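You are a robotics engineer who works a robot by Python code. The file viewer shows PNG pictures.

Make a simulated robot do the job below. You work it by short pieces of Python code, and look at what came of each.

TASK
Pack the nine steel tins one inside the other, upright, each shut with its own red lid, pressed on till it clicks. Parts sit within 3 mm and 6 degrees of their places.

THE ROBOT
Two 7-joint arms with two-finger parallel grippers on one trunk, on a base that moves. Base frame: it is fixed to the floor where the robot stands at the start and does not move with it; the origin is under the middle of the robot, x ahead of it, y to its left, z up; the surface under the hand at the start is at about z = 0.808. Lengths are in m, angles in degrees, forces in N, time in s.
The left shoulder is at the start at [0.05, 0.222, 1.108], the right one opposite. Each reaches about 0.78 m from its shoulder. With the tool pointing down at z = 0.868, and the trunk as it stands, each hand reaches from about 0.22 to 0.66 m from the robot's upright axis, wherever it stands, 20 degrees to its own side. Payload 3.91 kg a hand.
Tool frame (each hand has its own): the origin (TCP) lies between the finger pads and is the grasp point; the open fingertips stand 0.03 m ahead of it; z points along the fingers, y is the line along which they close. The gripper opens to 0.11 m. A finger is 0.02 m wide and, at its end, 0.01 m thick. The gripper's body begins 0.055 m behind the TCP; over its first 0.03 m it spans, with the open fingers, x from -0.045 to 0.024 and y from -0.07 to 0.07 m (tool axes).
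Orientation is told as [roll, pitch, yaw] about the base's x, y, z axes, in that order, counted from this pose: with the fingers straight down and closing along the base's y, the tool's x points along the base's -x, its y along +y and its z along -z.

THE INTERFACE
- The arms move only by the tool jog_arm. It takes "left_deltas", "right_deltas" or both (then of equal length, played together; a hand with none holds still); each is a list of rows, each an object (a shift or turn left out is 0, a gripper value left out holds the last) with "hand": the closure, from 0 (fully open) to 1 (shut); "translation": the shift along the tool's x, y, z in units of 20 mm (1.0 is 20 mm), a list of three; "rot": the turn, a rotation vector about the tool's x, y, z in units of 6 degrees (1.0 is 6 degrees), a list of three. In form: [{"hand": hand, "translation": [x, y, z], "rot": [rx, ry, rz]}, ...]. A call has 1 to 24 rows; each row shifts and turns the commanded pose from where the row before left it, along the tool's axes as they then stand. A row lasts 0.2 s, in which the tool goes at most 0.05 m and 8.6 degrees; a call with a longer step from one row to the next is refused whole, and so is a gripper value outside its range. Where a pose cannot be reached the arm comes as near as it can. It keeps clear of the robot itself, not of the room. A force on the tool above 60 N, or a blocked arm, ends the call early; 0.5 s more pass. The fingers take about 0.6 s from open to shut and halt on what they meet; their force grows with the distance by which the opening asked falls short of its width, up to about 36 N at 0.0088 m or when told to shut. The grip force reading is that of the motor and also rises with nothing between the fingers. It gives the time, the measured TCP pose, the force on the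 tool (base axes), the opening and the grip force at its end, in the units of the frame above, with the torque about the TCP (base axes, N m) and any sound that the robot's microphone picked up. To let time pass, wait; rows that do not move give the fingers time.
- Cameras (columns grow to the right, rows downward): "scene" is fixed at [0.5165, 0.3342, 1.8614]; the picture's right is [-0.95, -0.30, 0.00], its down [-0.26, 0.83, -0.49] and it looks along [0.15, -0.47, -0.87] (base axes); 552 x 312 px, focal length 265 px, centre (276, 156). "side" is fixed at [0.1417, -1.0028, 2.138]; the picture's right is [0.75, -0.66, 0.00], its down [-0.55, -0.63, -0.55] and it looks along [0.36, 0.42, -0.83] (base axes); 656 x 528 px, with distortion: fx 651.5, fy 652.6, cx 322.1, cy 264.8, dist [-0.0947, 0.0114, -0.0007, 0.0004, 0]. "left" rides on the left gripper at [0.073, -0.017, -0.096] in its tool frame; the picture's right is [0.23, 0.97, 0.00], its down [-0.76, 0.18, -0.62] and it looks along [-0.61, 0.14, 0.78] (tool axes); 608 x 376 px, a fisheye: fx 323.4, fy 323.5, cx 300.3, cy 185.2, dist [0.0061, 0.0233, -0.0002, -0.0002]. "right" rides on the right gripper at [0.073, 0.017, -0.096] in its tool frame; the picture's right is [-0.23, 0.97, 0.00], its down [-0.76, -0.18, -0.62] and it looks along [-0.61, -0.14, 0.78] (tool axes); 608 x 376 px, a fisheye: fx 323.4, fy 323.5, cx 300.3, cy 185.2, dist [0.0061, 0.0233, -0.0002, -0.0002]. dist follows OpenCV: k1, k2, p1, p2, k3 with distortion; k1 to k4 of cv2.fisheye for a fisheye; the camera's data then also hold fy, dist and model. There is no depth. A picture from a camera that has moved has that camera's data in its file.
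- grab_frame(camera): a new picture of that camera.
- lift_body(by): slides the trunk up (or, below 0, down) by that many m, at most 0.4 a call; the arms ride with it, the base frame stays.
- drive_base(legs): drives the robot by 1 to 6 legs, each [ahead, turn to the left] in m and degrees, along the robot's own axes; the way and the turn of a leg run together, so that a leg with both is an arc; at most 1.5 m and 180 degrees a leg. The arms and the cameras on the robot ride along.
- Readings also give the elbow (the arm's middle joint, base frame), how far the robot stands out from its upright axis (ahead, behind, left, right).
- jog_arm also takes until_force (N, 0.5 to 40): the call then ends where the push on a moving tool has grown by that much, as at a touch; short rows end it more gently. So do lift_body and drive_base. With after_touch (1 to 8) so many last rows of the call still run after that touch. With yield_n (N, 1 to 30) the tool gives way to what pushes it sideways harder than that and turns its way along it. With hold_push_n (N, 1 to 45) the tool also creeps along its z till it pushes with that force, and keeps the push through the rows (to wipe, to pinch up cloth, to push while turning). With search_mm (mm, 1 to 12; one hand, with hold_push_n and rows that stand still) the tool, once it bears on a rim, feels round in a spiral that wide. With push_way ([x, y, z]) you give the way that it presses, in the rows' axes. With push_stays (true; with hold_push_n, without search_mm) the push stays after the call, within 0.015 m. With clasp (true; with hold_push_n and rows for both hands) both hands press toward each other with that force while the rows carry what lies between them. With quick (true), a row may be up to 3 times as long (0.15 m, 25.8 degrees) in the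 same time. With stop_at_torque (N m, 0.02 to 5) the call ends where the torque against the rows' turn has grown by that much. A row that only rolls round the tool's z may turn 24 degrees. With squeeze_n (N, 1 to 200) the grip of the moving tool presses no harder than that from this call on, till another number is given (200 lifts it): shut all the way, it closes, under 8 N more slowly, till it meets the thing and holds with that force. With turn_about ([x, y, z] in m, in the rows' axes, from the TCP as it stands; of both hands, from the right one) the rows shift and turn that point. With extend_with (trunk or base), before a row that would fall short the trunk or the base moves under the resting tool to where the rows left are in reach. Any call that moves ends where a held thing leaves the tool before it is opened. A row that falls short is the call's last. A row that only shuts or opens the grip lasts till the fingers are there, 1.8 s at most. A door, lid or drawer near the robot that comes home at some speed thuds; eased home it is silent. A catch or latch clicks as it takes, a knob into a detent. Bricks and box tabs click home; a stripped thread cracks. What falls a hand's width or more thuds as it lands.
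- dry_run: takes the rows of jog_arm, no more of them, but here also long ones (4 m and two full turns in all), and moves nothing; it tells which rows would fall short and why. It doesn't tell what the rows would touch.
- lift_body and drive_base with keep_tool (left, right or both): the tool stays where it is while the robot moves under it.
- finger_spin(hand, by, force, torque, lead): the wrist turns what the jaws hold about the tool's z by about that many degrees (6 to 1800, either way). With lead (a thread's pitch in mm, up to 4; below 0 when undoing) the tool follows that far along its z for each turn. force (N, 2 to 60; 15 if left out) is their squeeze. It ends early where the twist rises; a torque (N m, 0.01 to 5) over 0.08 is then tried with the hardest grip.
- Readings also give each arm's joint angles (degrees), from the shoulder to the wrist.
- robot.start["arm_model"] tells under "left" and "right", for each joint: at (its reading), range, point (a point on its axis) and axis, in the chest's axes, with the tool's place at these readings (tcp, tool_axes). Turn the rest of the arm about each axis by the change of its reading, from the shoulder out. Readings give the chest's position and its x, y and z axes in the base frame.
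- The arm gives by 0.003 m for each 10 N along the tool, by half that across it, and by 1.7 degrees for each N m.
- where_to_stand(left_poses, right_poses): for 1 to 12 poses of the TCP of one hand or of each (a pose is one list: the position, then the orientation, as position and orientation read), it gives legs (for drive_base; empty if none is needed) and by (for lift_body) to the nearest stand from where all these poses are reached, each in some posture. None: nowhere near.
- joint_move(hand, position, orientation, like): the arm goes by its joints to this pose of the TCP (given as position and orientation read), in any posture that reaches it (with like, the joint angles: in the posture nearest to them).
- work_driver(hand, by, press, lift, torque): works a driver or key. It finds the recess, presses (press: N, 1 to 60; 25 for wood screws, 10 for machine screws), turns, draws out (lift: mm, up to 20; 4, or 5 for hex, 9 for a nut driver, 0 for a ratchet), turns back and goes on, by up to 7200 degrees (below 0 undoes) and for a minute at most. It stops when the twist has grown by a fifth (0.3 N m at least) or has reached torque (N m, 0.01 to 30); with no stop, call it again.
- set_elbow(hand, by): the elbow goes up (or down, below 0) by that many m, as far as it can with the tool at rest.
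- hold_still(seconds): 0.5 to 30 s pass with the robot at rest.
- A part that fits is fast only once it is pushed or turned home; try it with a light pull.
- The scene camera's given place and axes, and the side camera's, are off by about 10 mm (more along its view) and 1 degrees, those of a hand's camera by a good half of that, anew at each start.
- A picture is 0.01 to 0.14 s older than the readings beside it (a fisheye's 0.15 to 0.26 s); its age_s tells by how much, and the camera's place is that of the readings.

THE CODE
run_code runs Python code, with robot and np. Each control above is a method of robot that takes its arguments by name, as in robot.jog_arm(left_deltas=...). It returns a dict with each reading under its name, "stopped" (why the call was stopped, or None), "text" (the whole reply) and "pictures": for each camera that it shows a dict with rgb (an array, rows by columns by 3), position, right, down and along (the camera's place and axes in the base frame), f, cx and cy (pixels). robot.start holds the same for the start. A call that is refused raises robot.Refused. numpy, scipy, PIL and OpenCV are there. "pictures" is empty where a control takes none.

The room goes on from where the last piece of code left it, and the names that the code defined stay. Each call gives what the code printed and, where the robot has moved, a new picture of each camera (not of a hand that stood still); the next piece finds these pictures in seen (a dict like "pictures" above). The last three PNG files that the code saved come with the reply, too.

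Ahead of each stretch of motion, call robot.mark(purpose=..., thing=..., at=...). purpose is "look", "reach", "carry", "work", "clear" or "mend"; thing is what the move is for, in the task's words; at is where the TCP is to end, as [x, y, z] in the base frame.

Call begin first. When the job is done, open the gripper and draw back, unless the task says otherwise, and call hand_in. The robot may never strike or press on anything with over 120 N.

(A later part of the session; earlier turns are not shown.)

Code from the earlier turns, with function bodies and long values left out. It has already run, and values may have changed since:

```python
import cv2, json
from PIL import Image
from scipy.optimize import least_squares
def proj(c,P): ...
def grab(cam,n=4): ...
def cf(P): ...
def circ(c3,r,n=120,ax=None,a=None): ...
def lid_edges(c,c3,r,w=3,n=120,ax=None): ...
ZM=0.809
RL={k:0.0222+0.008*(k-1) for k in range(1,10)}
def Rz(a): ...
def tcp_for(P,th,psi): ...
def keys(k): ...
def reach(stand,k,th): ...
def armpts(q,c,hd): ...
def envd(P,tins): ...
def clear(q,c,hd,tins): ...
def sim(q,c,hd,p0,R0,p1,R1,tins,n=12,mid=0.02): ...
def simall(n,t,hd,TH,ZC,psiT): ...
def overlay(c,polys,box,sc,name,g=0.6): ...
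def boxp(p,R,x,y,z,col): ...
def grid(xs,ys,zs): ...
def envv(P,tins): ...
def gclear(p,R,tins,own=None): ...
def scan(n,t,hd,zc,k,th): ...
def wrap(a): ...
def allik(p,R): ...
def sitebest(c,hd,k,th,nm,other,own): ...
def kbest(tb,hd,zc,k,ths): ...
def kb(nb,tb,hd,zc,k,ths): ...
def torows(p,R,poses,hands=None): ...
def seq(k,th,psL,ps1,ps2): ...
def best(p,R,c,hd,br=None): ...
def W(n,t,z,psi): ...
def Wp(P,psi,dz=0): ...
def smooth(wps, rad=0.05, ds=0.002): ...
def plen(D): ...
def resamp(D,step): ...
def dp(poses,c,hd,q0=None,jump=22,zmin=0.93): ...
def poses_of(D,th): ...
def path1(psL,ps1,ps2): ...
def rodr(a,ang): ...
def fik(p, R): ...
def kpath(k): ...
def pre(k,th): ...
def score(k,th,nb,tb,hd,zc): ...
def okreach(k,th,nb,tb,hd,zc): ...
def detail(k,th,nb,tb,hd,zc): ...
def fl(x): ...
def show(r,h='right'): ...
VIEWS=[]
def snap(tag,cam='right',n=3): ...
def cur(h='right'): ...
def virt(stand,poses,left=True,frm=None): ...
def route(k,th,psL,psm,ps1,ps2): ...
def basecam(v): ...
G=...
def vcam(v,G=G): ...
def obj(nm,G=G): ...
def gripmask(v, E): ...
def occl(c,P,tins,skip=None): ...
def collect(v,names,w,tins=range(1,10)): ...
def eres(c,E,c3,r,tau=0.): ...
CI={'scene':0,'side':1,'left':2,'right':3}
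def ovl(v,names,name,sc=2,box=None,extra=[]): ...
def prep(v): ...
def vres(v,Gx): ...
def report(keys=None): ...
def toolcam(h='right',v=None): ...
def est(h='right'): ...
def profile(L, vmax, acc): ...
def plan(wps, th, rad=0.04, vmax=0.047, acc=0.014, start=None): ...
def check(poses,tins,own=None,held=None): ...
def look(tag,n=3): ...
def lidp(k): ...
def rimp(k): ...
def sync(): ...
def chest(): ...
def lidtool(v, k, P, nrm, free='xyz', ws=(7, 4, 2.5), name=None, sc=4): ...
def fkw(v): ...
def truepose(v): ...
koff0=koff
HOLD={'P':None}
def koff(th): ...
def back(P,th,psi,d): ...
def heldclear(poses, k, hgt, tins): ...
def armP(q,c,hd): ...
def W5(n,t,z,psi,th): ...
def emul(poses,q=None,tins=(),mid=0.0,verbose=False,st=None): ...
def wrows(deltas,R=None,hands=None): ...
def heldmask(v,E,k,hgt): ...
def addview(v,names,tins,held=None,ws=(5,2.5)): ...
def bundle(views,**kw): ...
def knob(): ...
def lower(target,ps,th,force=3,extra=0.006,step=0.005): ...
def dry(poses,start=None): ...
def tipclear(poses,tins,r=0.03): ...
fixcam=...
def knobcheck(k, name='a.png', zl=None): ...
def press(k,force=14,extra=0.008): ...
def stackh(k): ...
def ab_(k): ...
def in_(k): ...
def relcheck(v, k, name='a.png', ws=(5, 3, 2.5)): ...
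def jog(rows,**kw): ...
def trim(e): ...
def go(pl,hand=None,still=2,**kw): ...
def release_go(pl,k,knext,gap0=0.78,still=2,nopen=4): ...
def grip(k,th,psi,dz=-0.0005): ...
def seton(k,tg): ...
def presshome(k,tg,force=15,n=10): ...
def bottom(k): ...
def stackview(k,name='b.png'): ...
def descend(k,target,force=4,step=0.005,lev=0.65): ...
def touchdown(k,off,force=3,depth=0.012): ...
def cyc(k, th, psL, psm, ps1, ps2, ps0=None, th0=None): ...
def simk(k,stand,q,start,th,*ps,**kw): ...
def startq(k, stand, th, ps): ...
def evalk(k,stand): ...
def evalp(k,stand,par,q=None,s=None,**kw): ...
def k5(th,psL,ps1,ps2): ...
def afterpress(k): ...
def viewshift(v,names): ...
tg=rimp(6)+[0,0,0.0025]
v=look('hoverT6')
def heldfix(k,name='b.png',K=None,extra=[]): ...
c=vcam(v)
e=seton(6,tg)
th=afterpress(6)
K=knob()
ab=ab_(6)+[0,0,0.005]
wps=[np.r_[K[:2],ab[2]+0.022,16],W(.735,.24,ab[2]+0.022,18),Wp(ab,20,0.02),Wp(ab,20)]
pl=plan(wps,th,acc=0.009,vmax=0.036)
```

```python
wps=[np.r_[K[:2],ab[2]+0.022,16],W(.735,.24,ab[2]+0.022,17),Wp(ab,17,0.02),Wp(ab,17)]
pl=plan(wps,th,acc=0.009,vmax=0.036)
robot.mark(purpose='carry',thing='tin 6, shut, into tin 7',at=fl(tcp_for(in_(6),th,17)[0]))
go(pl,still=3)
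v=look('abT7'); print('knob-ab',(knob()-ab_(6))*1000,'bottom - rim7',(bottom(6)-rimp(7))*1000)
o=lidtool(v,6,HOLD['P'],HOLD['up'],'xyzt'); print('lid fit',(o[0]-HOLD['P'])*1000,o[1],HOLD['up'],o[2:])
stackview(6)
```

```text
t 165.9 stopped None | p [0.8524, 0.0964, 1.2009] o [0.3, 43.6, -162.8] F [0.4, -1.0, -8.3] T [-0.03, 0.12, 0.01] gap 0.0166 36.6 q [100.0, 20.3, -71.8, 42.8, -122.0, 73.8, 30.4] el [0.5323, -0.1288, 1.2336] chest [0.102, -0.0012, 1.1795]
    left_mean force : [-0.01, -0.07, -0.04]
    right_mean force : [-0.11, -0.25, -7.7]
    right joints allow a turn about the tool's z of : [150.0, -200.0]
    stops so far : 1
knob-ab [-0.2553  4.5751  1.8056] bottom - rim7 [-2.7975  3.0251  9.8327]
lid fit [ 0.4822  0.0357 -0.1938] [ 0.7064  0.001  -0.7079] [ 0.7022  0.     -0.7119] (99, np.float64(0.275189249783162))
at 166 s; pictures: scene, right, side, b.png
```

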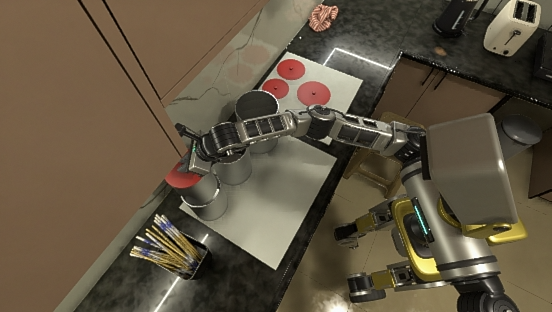

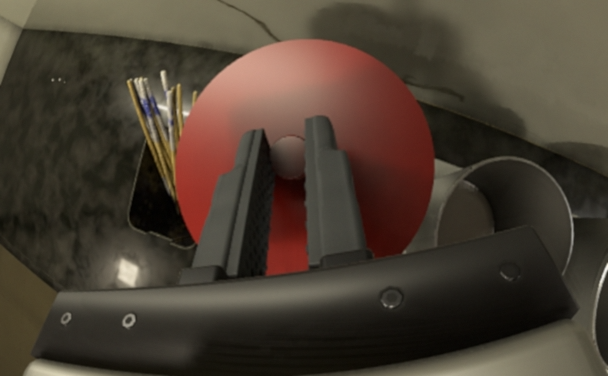

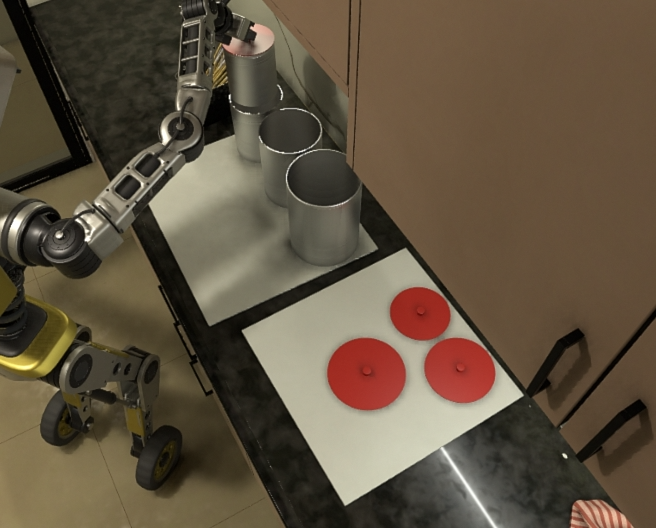

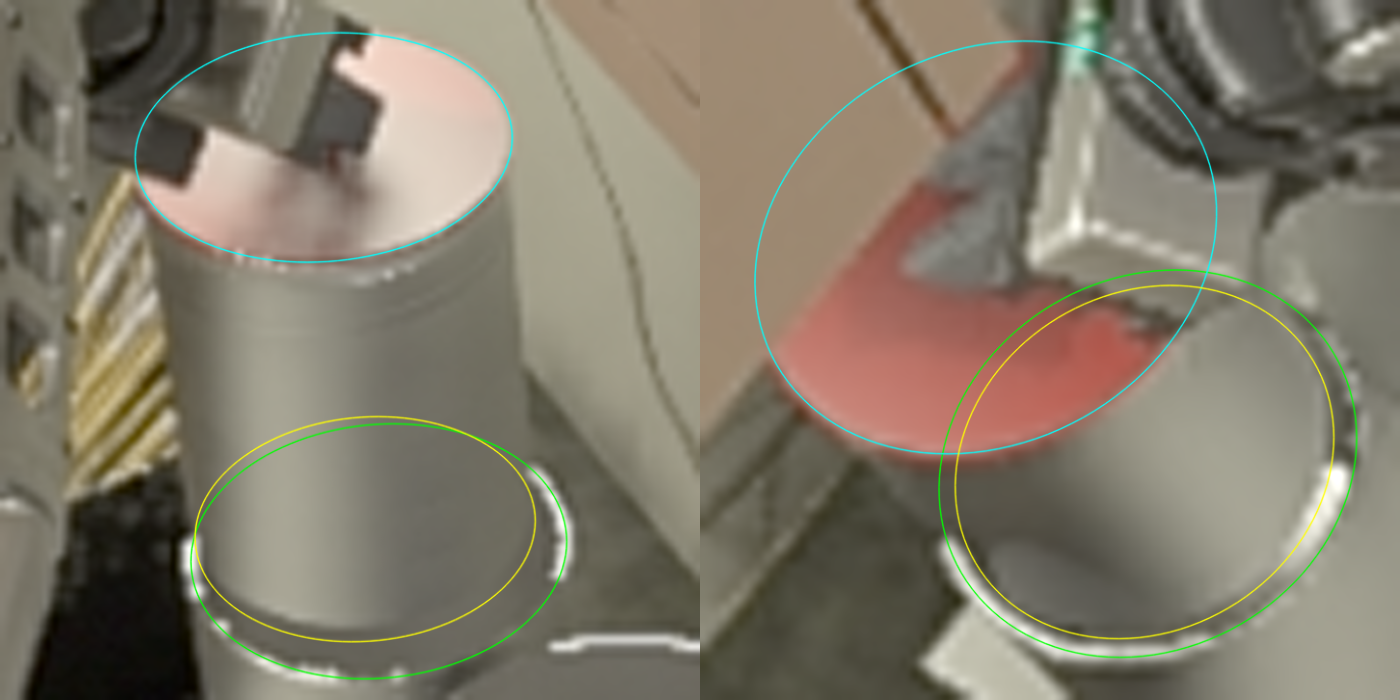

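```python
addview(v,['T8'],range(7,10),held=(6,stackh(6)),ws=(6,3)); print(viewshift(v,list(v['E'])))
r=descend(6,in_(6)+[0,0,0.006],step=0.008)
v=look('low6'); print('knob - target',(knob()-in_(6))*1000,'bottom-top',(bottom(6)-knob())*1000)
off=relcheck(v,6,'b.png')
```

```text
abT7 {'T8': 51} [-0.2  0.   0.3  0.2 -1.4  0.2] 0.15
T8 [834.94 -82.43] [0.43 0.4 ]
{'T8': array([ 0.2, -1.1])}
t 174.2 stopped None | p [0.8571, 0.0917, 1.0113] o [0.2, 44.4, -162.8] F [0.0, -0.4, -7.0] T [-0.01, 0.11, -0.04] gap 0.0166 36.1 q [80.6, 27.3, -76.6, 55.3, -131.2, 58.0, 43.9] el [0.5388, -0.1684, 1.1389] chest [0.1021, -0.0012, 1.1795]
    left_mean force : [-0.03, 0.16, 0.15]
    right_mean force : [0.4, 0.27, -7.83]
    right joints allow a turn about the tool's z of : [150.0, -220.0]
    stops so far : 1
knob - target [4.218  0.5168 4.1296] bottom-top [  -0.6093   -0.6959 -163.9382]
rim pts 118 rim shift [ 0.4 -0.2 -0.7] lid slip [ 0.3  0.1 -0.3] 77 lid - rim [  3.8   0.6 -14.3]
at 174 s; pictures: scene, right, side, b.png
```

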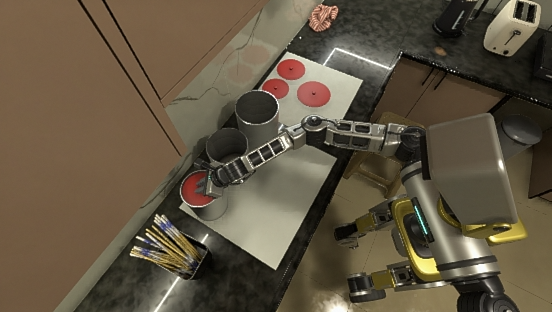

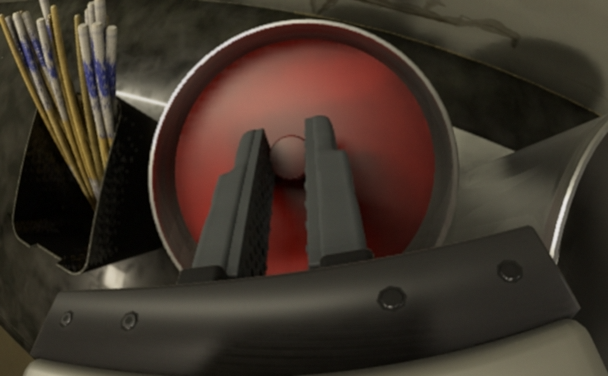

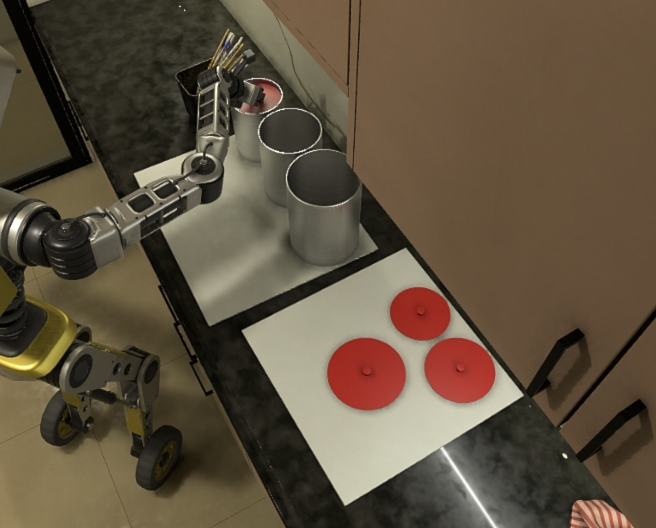

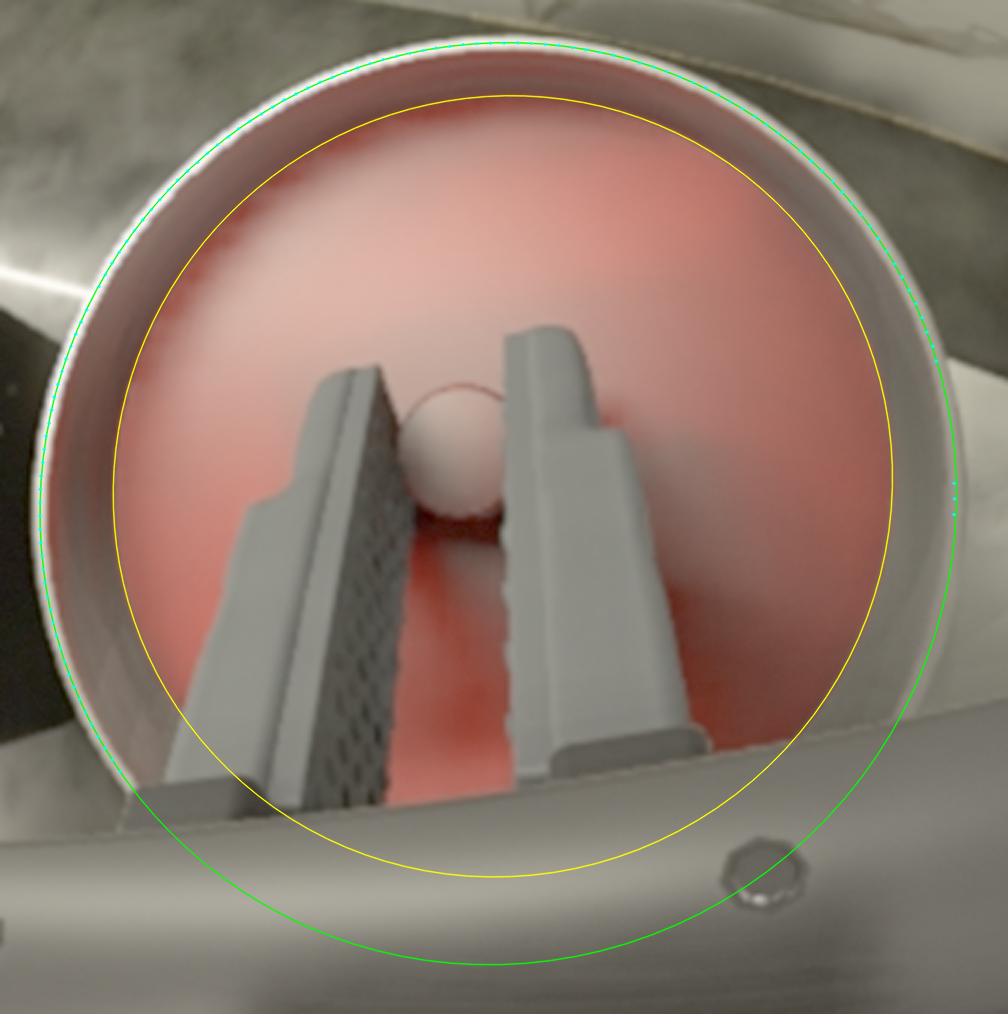

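```python
off2=touchdown(6,off,force=8.5,depth=0.02)
```

```text
bottom off [ 3.1849 -0.073 ] shift [-2.2851  0.0524]
t 176.7 stopped stopped in row 10 (right hand): the force on the tool changed by as much as was asked; the commanded pose now lies on the row's line, as far along as the tool got | p [0.8532, 0.0908, 1.0076] o [-0.1, 44.6, -163.0] F [0.5, -0.6, -3.4] T [0.01, 0.0, 0.0] gap 0.0166 36.1 q [79.8, 28.2, -76.6, 57.0, -131.9, 57.7, 45.2] el [0.5429, -0.1719, 1.1356] chest [0.1016, -0.0012, 1.1794]
    right joints allow a turn about the tool's z of : [140.0, -230.0]
    stops so far : 1
    stopped in row 10 (right hand) : the force on the tool changed by as much as was asked; the commanded pose now lies on the row's line, as far along as the tool got
knob - target [ 0.4905 -0.8363  0.0557] bottom-top [  -0.0201    0.0301 -163.9408]
rim pts 123 rim shift [0.  0.1 0. ] lid slip [ 0.3  0.  -0.3] 78 lid - rim [  0.5  -1.  -19.1]
at 177 s; pictures: scene, right, side, a.png
```

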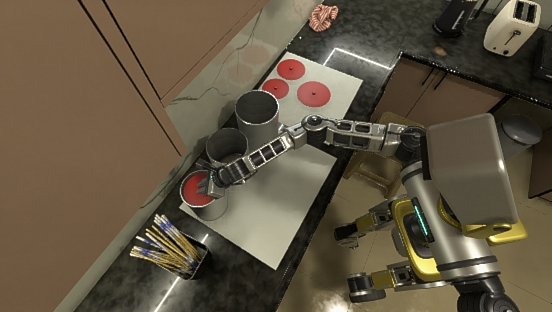

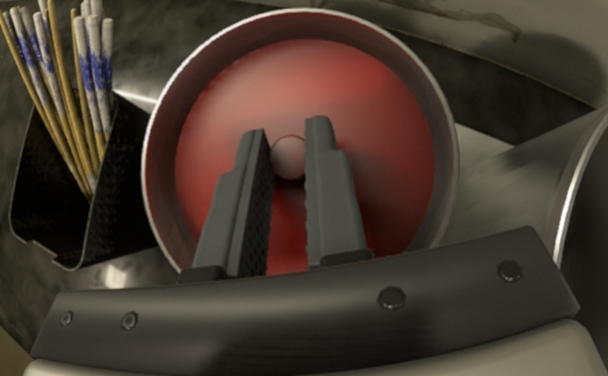

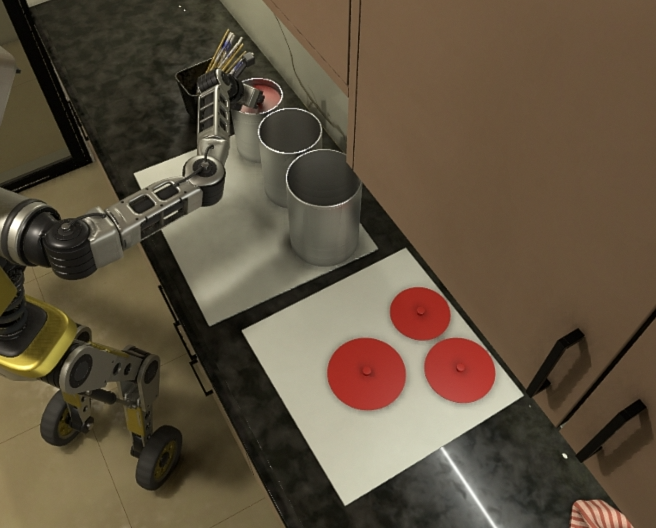

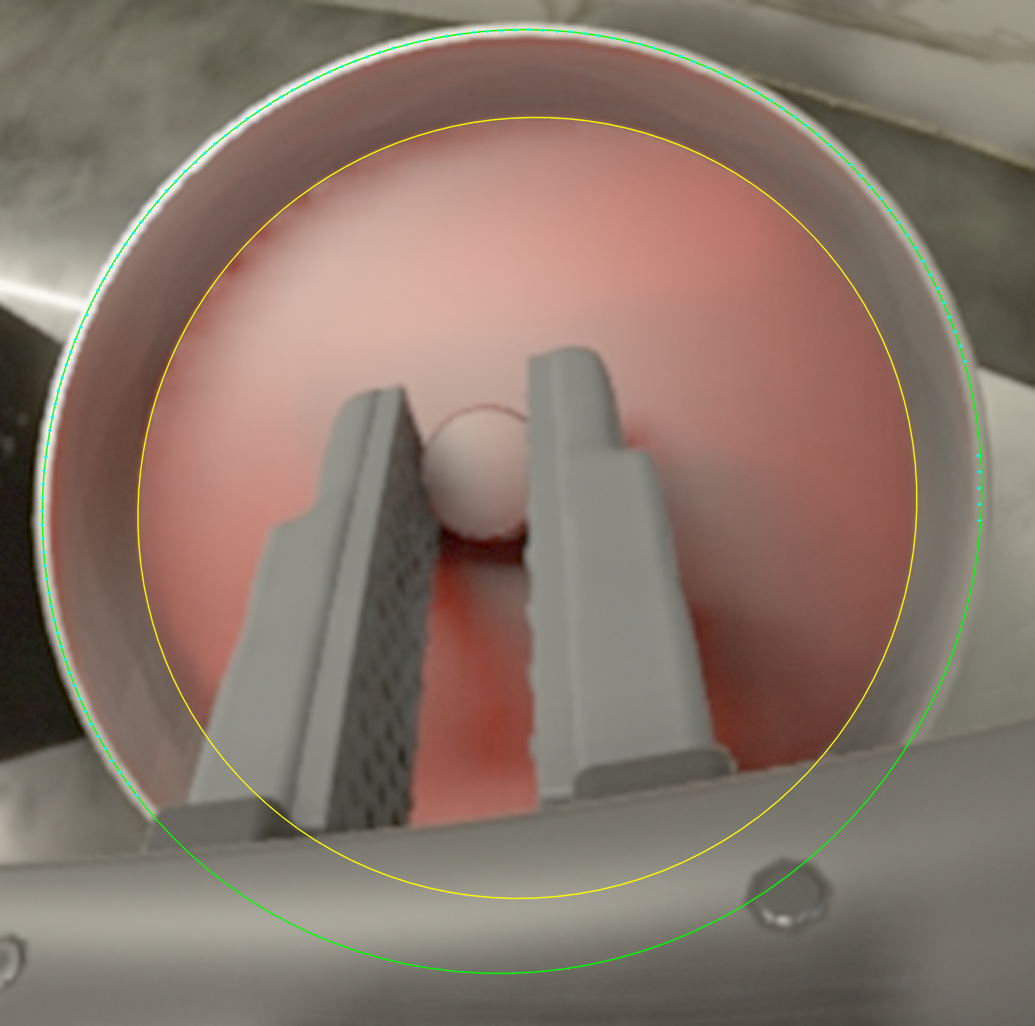

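```python
HP=HOLD['P']; HOLD['P']=None
p,R=est(); th=np.degrees(np.arccos(-R[2,2])); K=p+R@koff(th); print(K,th); L=lidp(7); T=rimp(7)+[0,0,0.0025]
for th7 in (45,40,36):
  for psL in (-35,-25):
    wps=[np.r_[K[:2],1.06,16,th],W5(.80,-.10,1.095,-12,th7),W5(.85,-.30,1.04,psL,th7),Wp(L,psL,0.07),Wp(L,psL,0.022)]
    pl=plan(wps,th7,rad=0.05,acc=0.014); P2=pl[1]+[tcp_for(L,th7,psL)]
    q,*o=emul(P2,None,range(7,10))
    print(th7,psL,len(pl[1]),check(P2,range(7,10),7),tipclear(pl[1][3:],range(7,10)),q,o)
    w2=[Wp(L,psL,0.07),W5(.85,-.30,1.06,psL,th7),W5(.80,-.10,1.105,-12,th7),W5(.815,.12,1.075,8,th7),Wp(T,16,0.05),Wp(T,16,0.0)]
    p2=plan(w2,th7,rad=0.05,acc=0.013,start=P2[-1]); q,*o=emul(p2[1],q,range(7,10)); print('     ',len(p2[1]),check(p2[1],range(7,10),7),heldclear(p2[1],7,0.012,range(8,10)),q,o)
    w3=[np.r_[T[:2],ab_(7)[2]+0.03,14],Wp(ab_(7),8,0.03),Wp(in_(7),8)]
    p3=plan(w3,th7,rad=0.04,acc=0.013,start=p2[1][-1]); q,*o=emul(p3[1],q,range(8,10)); print('     ',len(p3[1]),check(p3[1],range(8,10),8),q,o)
```

```text
[0.8661 0.0947 0.9763] 44.603718615625006
45 -35 22 (0.03, 'T8', 0) (0.019, 9, 10) [ 54.  71. -94.  30. -90.  20.  37.] [(0.094, 'T9', 17), (28, 'j4', 22), 96, np.float64(0.0001)]
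      22 (0.037, 'T8', 21) (0.02, 9, 7) [  84.   29.  -81.   58. -130.   59.   48.] [(0.097, 'T9', 3), (32, 'j4', 0), 96, np.float64(0.0001)]
      17 (0.017, 'T8', 16) [  82.   60.  -81.   88. -129.   62.   55.] [(0.05, 'cabL', 5), (28, 'j6', 9), 60, np.float64(0.0001)]
45 -25 22 (0.03, 'T8', 0) (0.019, 9, 10) [ 50.  72. -90.  27. -57.  18.  -3.] [(0.11, 'T8', 0), (25, 'j4', 22), 100, np.float64(0.0001)]
      22 (0.037, 'T8', 21) (0.019, 9, 7) [  85.   29.  -84.   58. -128.   58.   49.] [(0.119, 'T8', 21), (29, 'j4', 0), 99, np.float64(0.0001)]
      17 (0.017, 'T8', 16) [  84.   60.  -84.   88. -129.   61.   56.] [(0.05, 'cabL', 5), (29, 'j6', 9), 60, np.float64(0.0001)]
40 -35 22 (0.03, 'T8', 0) (0.019, 9, 10) [ 54.  66. -85.  18. -77.  29.  16.] [(0.102, 'T9', 17), (15, 'j4', 22), 94, np.float64(0.0001)]
      22 (0.042, 'T8', 21) (0.019, 9, 7) [  86.   26.  -81.   52. -123.   61.   42.] [(0.104, 'T9', 3), (22, 'j4', 0), 94, np.float64(0.0001)]
      17 (0.024, 'T8', 16) [  84.   58.  -81.   84. -123.   65.   50.] [(0.04, 'cabL', 5), (8, 'j4', 6), 58, np.float64(0.0001)]
40 -25 22 (0.03, 'T8', 0) (0.019, 9, 10) [ 52.  63. -83.   8. -53.  31. -17.] [(0.11, 'T8', 0), (5, 'j4', 22), 97, np.float64(0.0004)]
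      22 (0.042, 'T8', 21) (0.018, 9, 7) [  87.   26.  -84.   52. -121.   60.   42.] [(0.125, 'T9', 3), (18, 'j4', 0), 97, np.float64(0.0001)]
      17 (0.024, 'T8', 16) [  86.   58.  -85.   84. -122.   64.   51.] [(0.04, 'cabL', 5), (8, 'j4', 6), 58, np.float64(0.0001)]
36 -35 22 (0.03, 'T8', 0) (0.019, 9, 10) [ 55.  59. -77.   2. -73.  37.   1.] [(0.102, 'T9', 22), (0, 'j4', 22), 92, np.float64(0.0162)]
      22 (0.046, 'T8', 21) (0.018, 9, 7) [  91.    2.  -69.    2. -118.   61.   13.] [(0.098, 'T9', 0), (0, 'j4', 0), 61, np.float64(0.1228)]
      17 (0.029, 'T8', 16) [  93.   18.  -53.    2. -129.   75.    3.] [(0.039, 'cabL', 5), (0, 'j4', 0), 18, np.float64(0.0849)]
36 -25 22 (0.03, 'T8', 0) (0.019, 9, 10) [ 50.  69. -81.  19. -62.  33.  -7.] [(0.11, 'T8', 0), (11, 'j4', 20), 95, np.float64(0.0156)]
      22 (0.046, 'T8', 21) (0.018, 9, 7) [  91.    2.  -77.    2. -110.   60.   13.] [(0.113, 'cabR', 7), (0, 'j4', 1), 64, np.float64(0.1228)]
      17 (0.029, 'T8', 16) [  93.   18.  -62.    2. -120.   75.    3.] [(0.039, 'cabL', 5), (0, 'j4', 0), 18, np.float64(0.0849)]
at 177 s; pictures: none, as the robot has not moved
```

```python
wps=[np.r_[K[:2],1.065,16,th],W5(.805,-.08,1.10,-12,45),W5(.86,-.31,1.075,-33,45),Wp(L,-35,0.09),Wp(L,-35,0.022)]
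pl=plan(wps,45,rad=0.05,acc=0.014); P2=pl[1]+[tcp_for(L-[0,0,0.002],45,-35)]
print(len(pl[1]),check(P2,range(7,10),7),check(P2[2:],range(7,10),7),tipclear(pl[1][2:],range(7,10)),emul(P2,None,range(7,10)),dry(P2))
for P_,R_ in pl[1][:5]: print((P_+R_@koff(th)-K).round(4))
assert len(pl[1])<=23 and check(P2,range(7,10),7)[0]>0.025 and tipclear(pl[1][2:],range(7,10))[0]>0.03 and 'every' in dry(P2)
release_go(pl,6,7,nopen=3)
v=look('hoverL7'); addview(v,['L7','L8','L9'],range(7,10)); knobcheck(6,'b.png')
p,R=est(); print('hover err',(p+R@koff0(45)-lidp(7))*1000,viewshift(v,list(v['E'])))
```

```text
22 (0.03, 'T8', 0) (0.037, 'counter', 20) (0.038, 9, 10) (array([ 54.,  71., -94.,  30., -89.,  20.,  36.]), (0.106, 'T9', 18), (27, 'j4', 22), 95, np.float64(0.0)) every row is in reach
[0.     0.     0.0138]
[-0.     -0.      0.0414]
[-0.0038 -0.0137  0.0792]
[-0.0155 -0.0555  0.0944]
[-0.0282 -0.1006  0.099 ]
t 183.1 stopped None | p [0.7949, -0.5693, 0.8724] o [0.2, 44.6, 145.5] F [-0.2, 0.3, -0.1] T [-0.02, 0.04, -0.06] gap 0.0365 0.1 q [55.1, 74.9, -89.6, 36.1, -98.1, 23.4, 41.2] el [0.4417, -0.3967, 1.1261] chest [0.101, -0.002, 1.1831]
    left_mean force : [0.07, -0.1, 0.32]
    right_mean force : [-0.15, 0.1, -0.27]
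    right joints allow a turn about the tool's z of : [130.0, -210.0]
    stops so far : 1
hoverL7 {'L7': 74, 'L8': 48} [ 0.5  0.  -0.5  0.1  0.2  0.3] 0.18
L7 [ 807.29 -579.15] [0.36 0.33]
L8 [ 770.26 -738.16] [0.4  0.38]
L9 [ 609.24 -607.04] [0.31 0.3 ]
hover err [-0.7035  2.0351 20.3847] {'L7': array([0.2, 0.8]), 'L8': array([0.8, 0.9])}
at 183 s; pictures: scene, right, side, b.png
```

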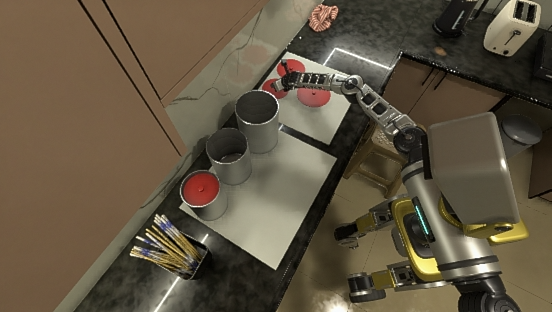

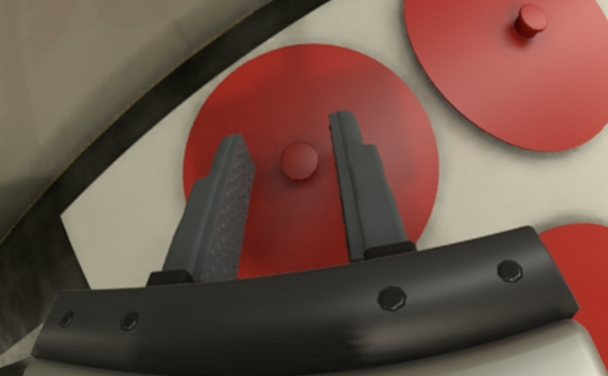

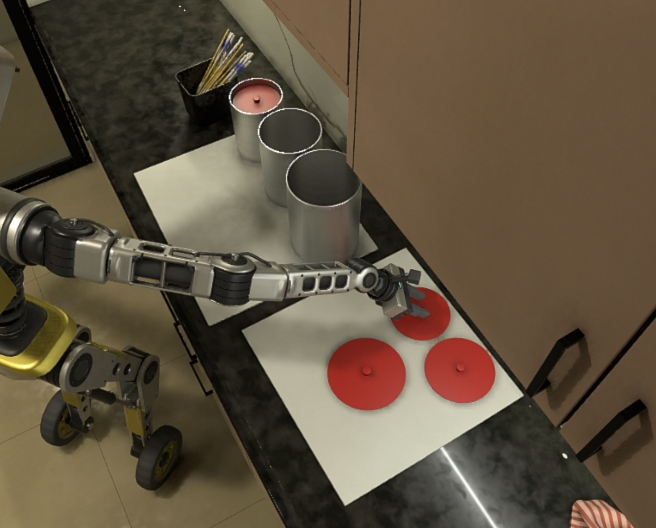

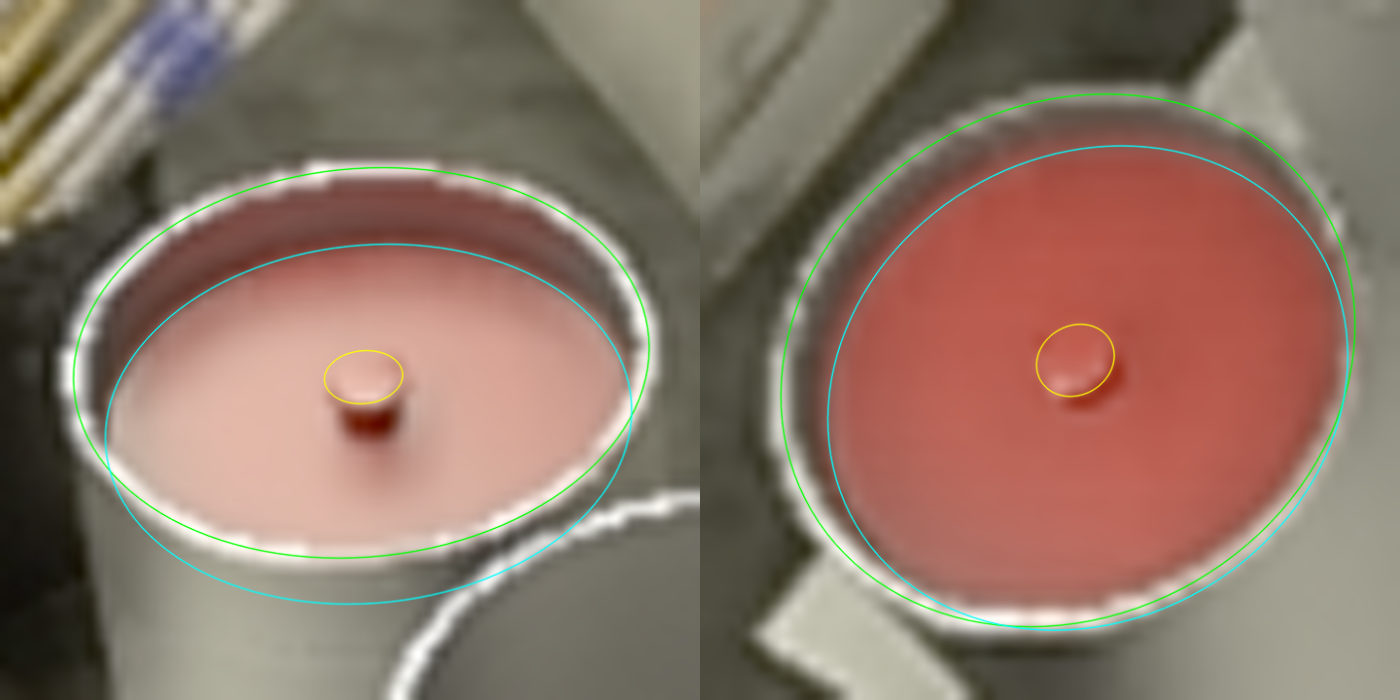

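```python
v=grip(7,45,-35)
tg=rimp(7)+[0,0,0.0025]; L=knob()
w2=[Wp(L,-35,0.10),W5(.87,-.33,1.10,-33,45),W5(.805,-.08,1.105,-12,45),W5(.815,.14,1.075,10,45),Wp(tg,15,0.055),Wp(tg,15,0.012)]
pl=plan(w2,45,rad=0.05,acc=0.013); print(len(pl[1]),check(pl[1],range(7,10),7),heldclear(pl[1],7,0.012,range(8,10)),emul(pl[1],None,range(7,10)),dry(pl[1]))
```

```text
t 184.7 stopped None | p [0.7972, -0.5716, 0.8511] o [0.1, 45.3, 144.4] F [-0.5, -0.3, -0.3] T [0.03, 0.0, 0.0] gap 0.0165 35.9 q [53.0, 71.4, -89.9, 30.9, -94.8, 21.2, 39.7] el [0.4471, -0.3864, 1.1082] chest [0.1019, -0.0024, 1.1762]
    left_mean force : [0.21, -0.17, 0.02]
    right_mean force : [0.02, -0.06, -0.05]
    right joints allow a turn about the tool's z of : [130.0, -210.0]
    stops so far : 1
lid in tool [-11.9291   0.3011  30.4648] planned [-11.4142   0.      31.4142] (109, np.float64(0.19105196519962134)) world [-0.3304 -0.5     0.8058]
23 (0.047, 'T8', 22) (0.022, 8, 20) (array([  83.,   28.,  -76.,   57., -132.,   62.,   46.]), (0.108, 'T9', 0), (32, 'j5', 22), 94, np.float64(0.0001)) every row is in reach
at 185 s; pictures: scene, right, side, a.png
```

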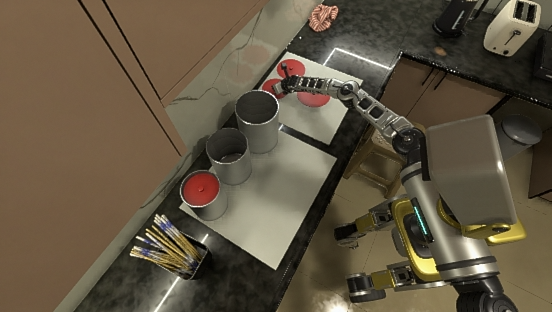

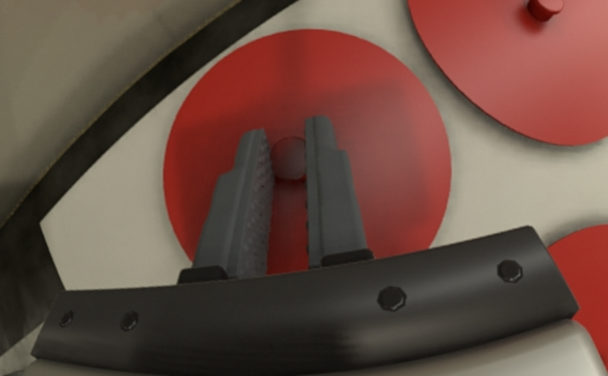

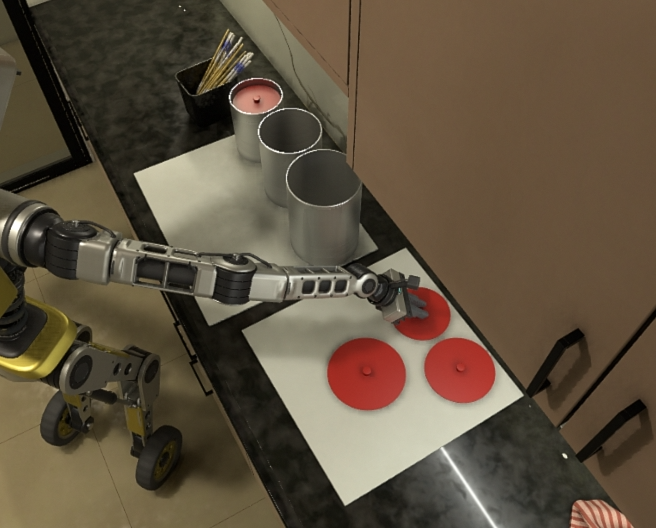

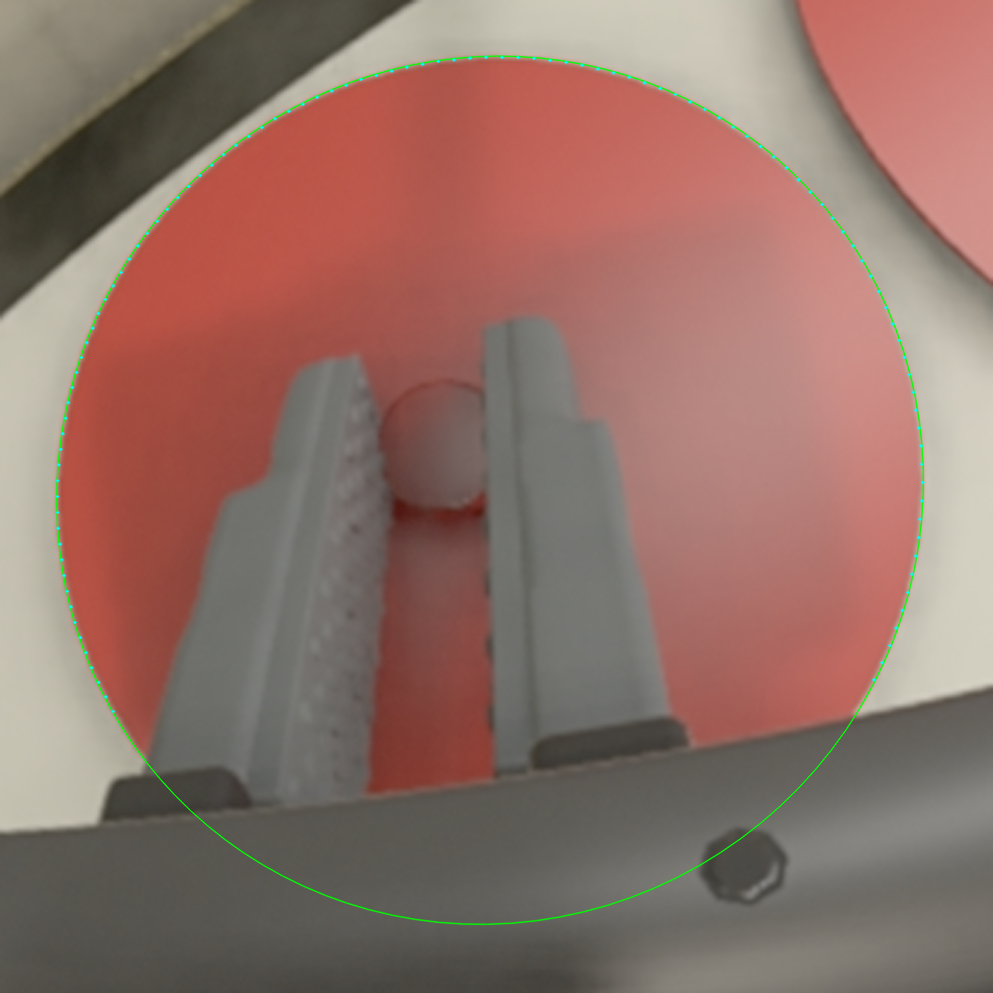

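```python
w2=[Wp(L,-35,0.10),W5(.87,-.33,1.10,-33,45),W5(.805,-.08,1.10,-12,45.3),Wp(tg,15,0.075),Wp(tg,15,0.012)]
pl=plan(w2,45.3,rad=0.045,acc=0.014); hc=heldclear(pl[1],7,0.012,range(8,10)); print(len(pl[1]),check(pl[1],range(7,10),7),hc,emul(pl[1],None,range(7,10)))
assert len(pl[1])<=23 and hc[0]>0.025
robot.mark(purpose='carry',thing='lid of tin 7 (from the smallest)',at=fl(pl[1][-1][0]))
go(pl)
v=look('hoverT7'); print('hover',(knob()-tg)*1000)
o=lidtool(v,7,HOLD['P'],HOLD['up'],'xyz'); print('slip',(o[0]-HOLD['P'])*1000,o[2:])
heldfix(7)
```

```text
23 (0.047, 'T8', 22) (0.03, 8, 21) (array([  83.,   28.,  -76.,   58., -132.,   62.,   47.]), (0.108, 'T9', 0), (31, 'j5', 22), 94, np.float64(0.0001))
t 189.8 stopped None | p [0.8495, 0.0942, 1.0421] o [-0.6, 45.4, -165.3] F [-0.3, 0.1, -0.7] T [0.05, -0.01, -0.01] gap 0.0165 35.5 q [82.7, 27.8, -74.3, 58.4, -132.9, 62.8, 46.3] el [0.5417, -0.1659, 1.1425] chest [0.1017, -0.0014, 1.1747]
    right joints allow a turn about the tool's z of : [140.0, -230.0]
    stops so far : 1
hover [-2.5689  2.1362 13.1077]
slip [ 0.3822 -0.0875 -0.4611] (109, np.float64(0.3758571346640982))
side 59 seen - reading [1.7 1.5 0. ] seen - tin [-0.9  3.6]
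scene 84 seen - reading [3.  0.1 0. ] seen - tin [0.4 2.3]
at 190 s; pictures: scene, right, side, b.png
```

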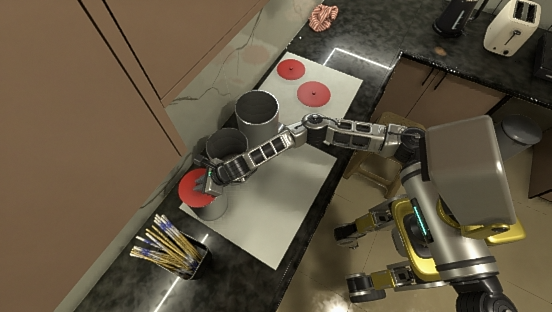

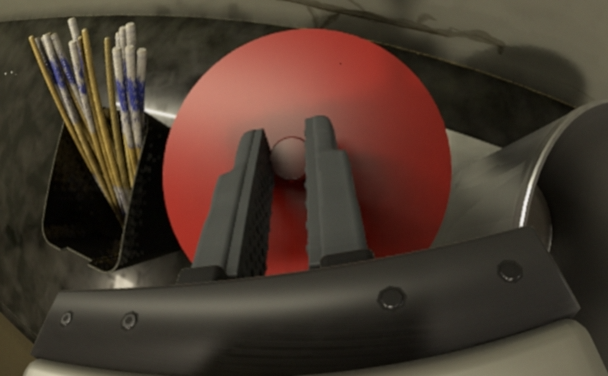

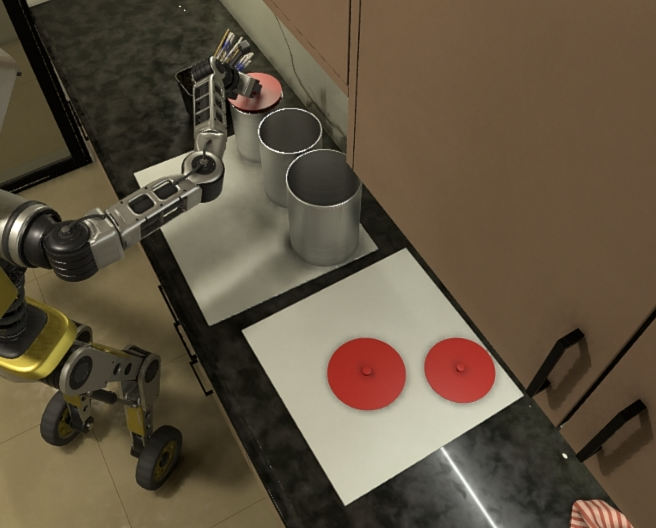

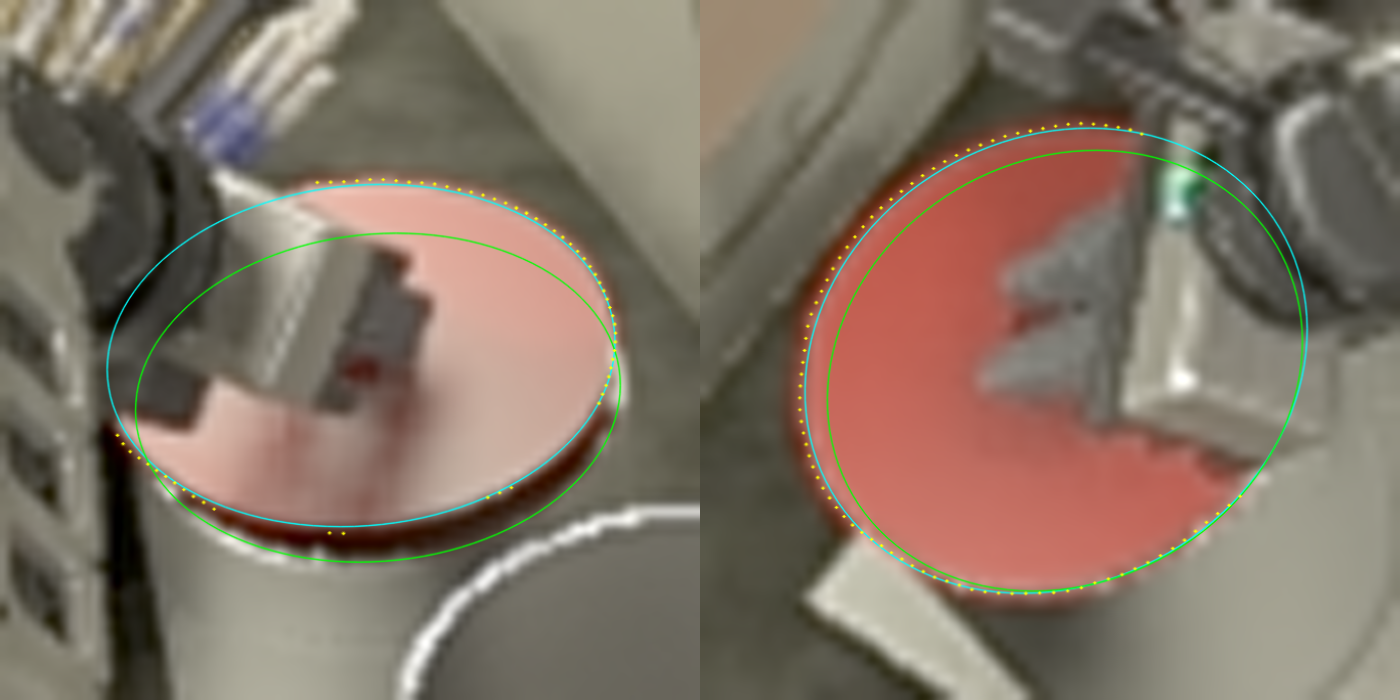

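```python
e=seton(7,tg+[-0.0004,0,0])
if e[2]<0.003:
    r=presshome(7,tg)
```

```text
hover error [  2.1689  -2.1362 -13.1077] level 0.4858199599717645
t 192.3 stopped stopped in row 10 (right hand): the force on the tool changed by as much as was asked; the commanded pose now lies on the row's line, as far along as the tool got | p [0.8508, 0.0909, 1.0332] o [-0.6, 45.3, -165.3] F [1.0, 0.1, -0.8] T [0.0, 0.0, 0.03] gap 0.0165 35.9 q [81.8, 28.4, -74.4, 58.7, -133.2, 61.9, 46.5] el [0.5405, -0.1688, 1.1412] chest [0.1017, -0.0014, 1.1746]
    right joints allow a turn about the tool's z of : [140.0, -230.0]
    stops so far : 1
    stopped in row 10 (right hand) : the force on the tool changed by as much as was asked; the commanded pose now lies on the row's line, as far along as the tool got
touch: lid - seat [-1.5842 -1.977   4.2736] None
at 192 s; pictures: scene, right, side
```

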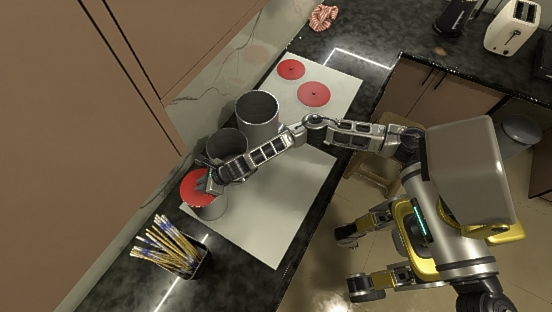

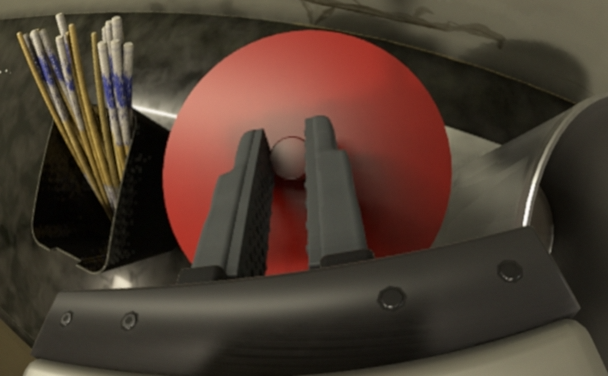

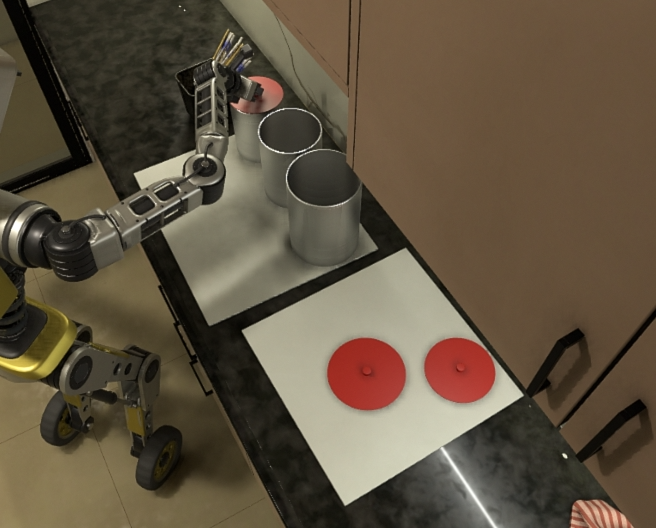

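```python
v=VIEWS[-1]; p,R=cur(); print('tcp-only',(p+R@HOLD['P']-tg)*1000,'est',(knob()-tg)*1000)
o=lidtool(v,7,HOLD['P'],HOLD['up'],'xyzt'); print('lid fit',(o[0]-HOLD['P'])*1000,o[1],HOLD['up'],o[2:],'world up',est()[1]@o[1],est()[1]@HOLD['up'])
heldfix(7)
for vv in VIEWS[-5:]:
    if vv['tag'] in('low6','in6','hoverT7','touch7'):
        collect(vv,['T8'],3,range(7,10)); print(vv['tag'],{k:len(x) for k,x in vv['E'].items()},viewshift(vv,['T8'])); vv['E']={}
```

```text
tcp-only [-1.8001 -1.0829  4.8066] est [-1.9842 -1.977   4.2736]
lid fit [ 0.6349 -0.4187 -0.5394] [ 0.7309 -0.0089 -0.6825] [ 0.7115  0.0011 -0.7027] (109, np.float64(0.2397943568665769)) world up [0.0267 0.009  0.9996] [ 0.0022 -0.0079  1.    ]
side 86 seen - reading [ 0.8 -0.2  0. ] seen - tin [-1.2 -2.2]
scene 84 seen - reading [2.1 0.2 0. ] seen - tin [ 0.1 -1.8]
in6 {} {}
hoverT7 {} {}
touch7 {} {}
at 192 s; pictures: b.png
```

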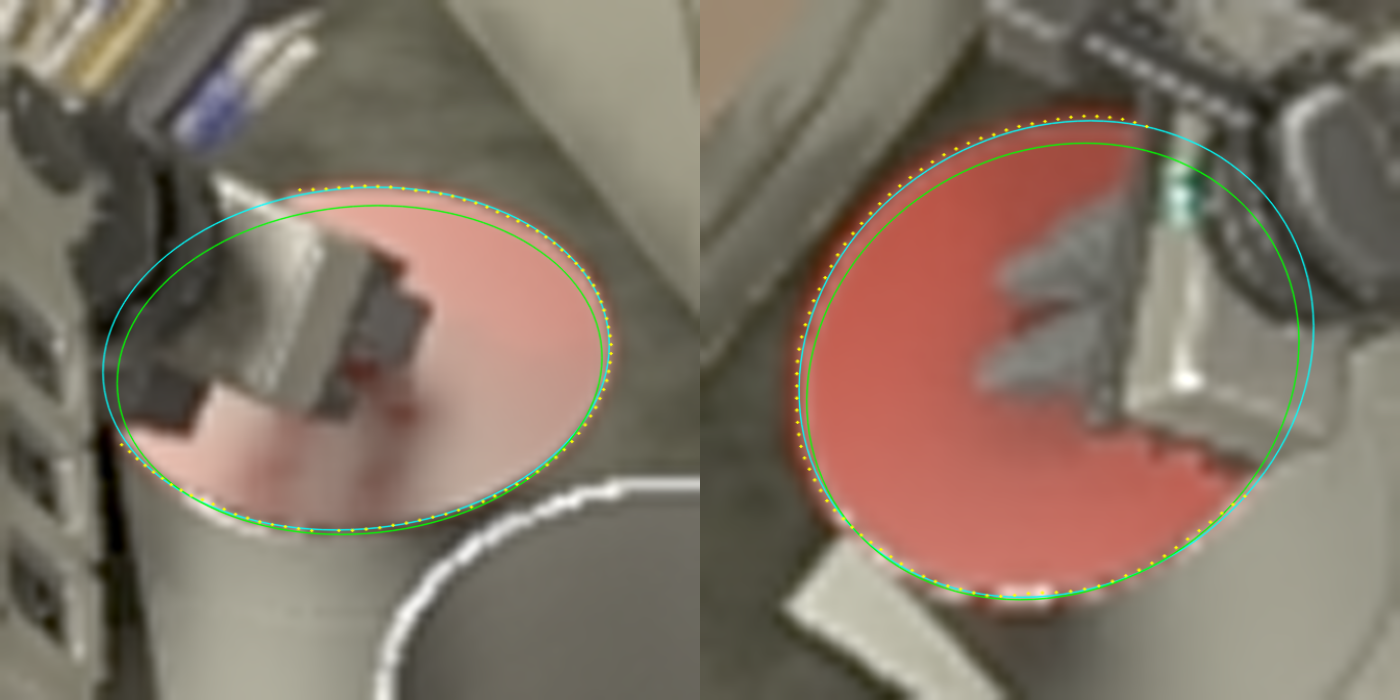

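```python
robot.mark(purpose='work',thing='lid of tin 7 (from the smallest)',at=fl(est()[0]+tg-knob()))
r=jog(wrows([[0.0011,0.0009,0.0003],[0,0,0]]+[[0,0,-0.0012]]*6),until_force=3)
v=look('touch7b'); e=knob()-tg; print('lid - seat',e*1000,'tcp-only',(cur()[0]+cur()[1]@HOLD['P']-tg)*1000)
o=lidtool(v,7,HOLD['P'],HOLD['up'],'xyzt'); print('lid fit',(o[0]-HOLD['P'])*1000,o[1],'world up',est()[1]@o[1])
```

```text
t 194.4 stopped stopped in row 8 (right hand): the force on the tool changed by as much as was asked; the commanded pose now lies on the row's line, as far along as the tool got | p [0.8531, 0.0915, 1.03] o [-0.5, 45.4, -165.3] F [-0.4, 0.4, 1.2] T [-0.02, -0.08, 0.01] gap 0.0165 36.2 q [81.5, 27.9, -74.5, 57.9, -133.4, 61.4, 46.4] el [0.5409, -0.1676, 1.1385] chest [0.1016, -0.0014, 1.1746]
    right joints allow a turn about the tool's z of : [140.0, -230.0]
    stops so far : 1
    stopped in row 8 (right hand) : the force on the tool changed by as much as was asked; the commanded pose now lies on the row's line, as far along as the tool got
lid - seat [ 0.2222 -1.0313  1.1713] tcp-only [ 0.5639 -0.5211  1.6298]
lid fit [ 0.7363 -0.3803 -0.4036] [ 0.7231 -0.01   -0.6907] world up [0.0145 0.0087 0.9999]
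at 194 s; pictures: scene, right, side
```

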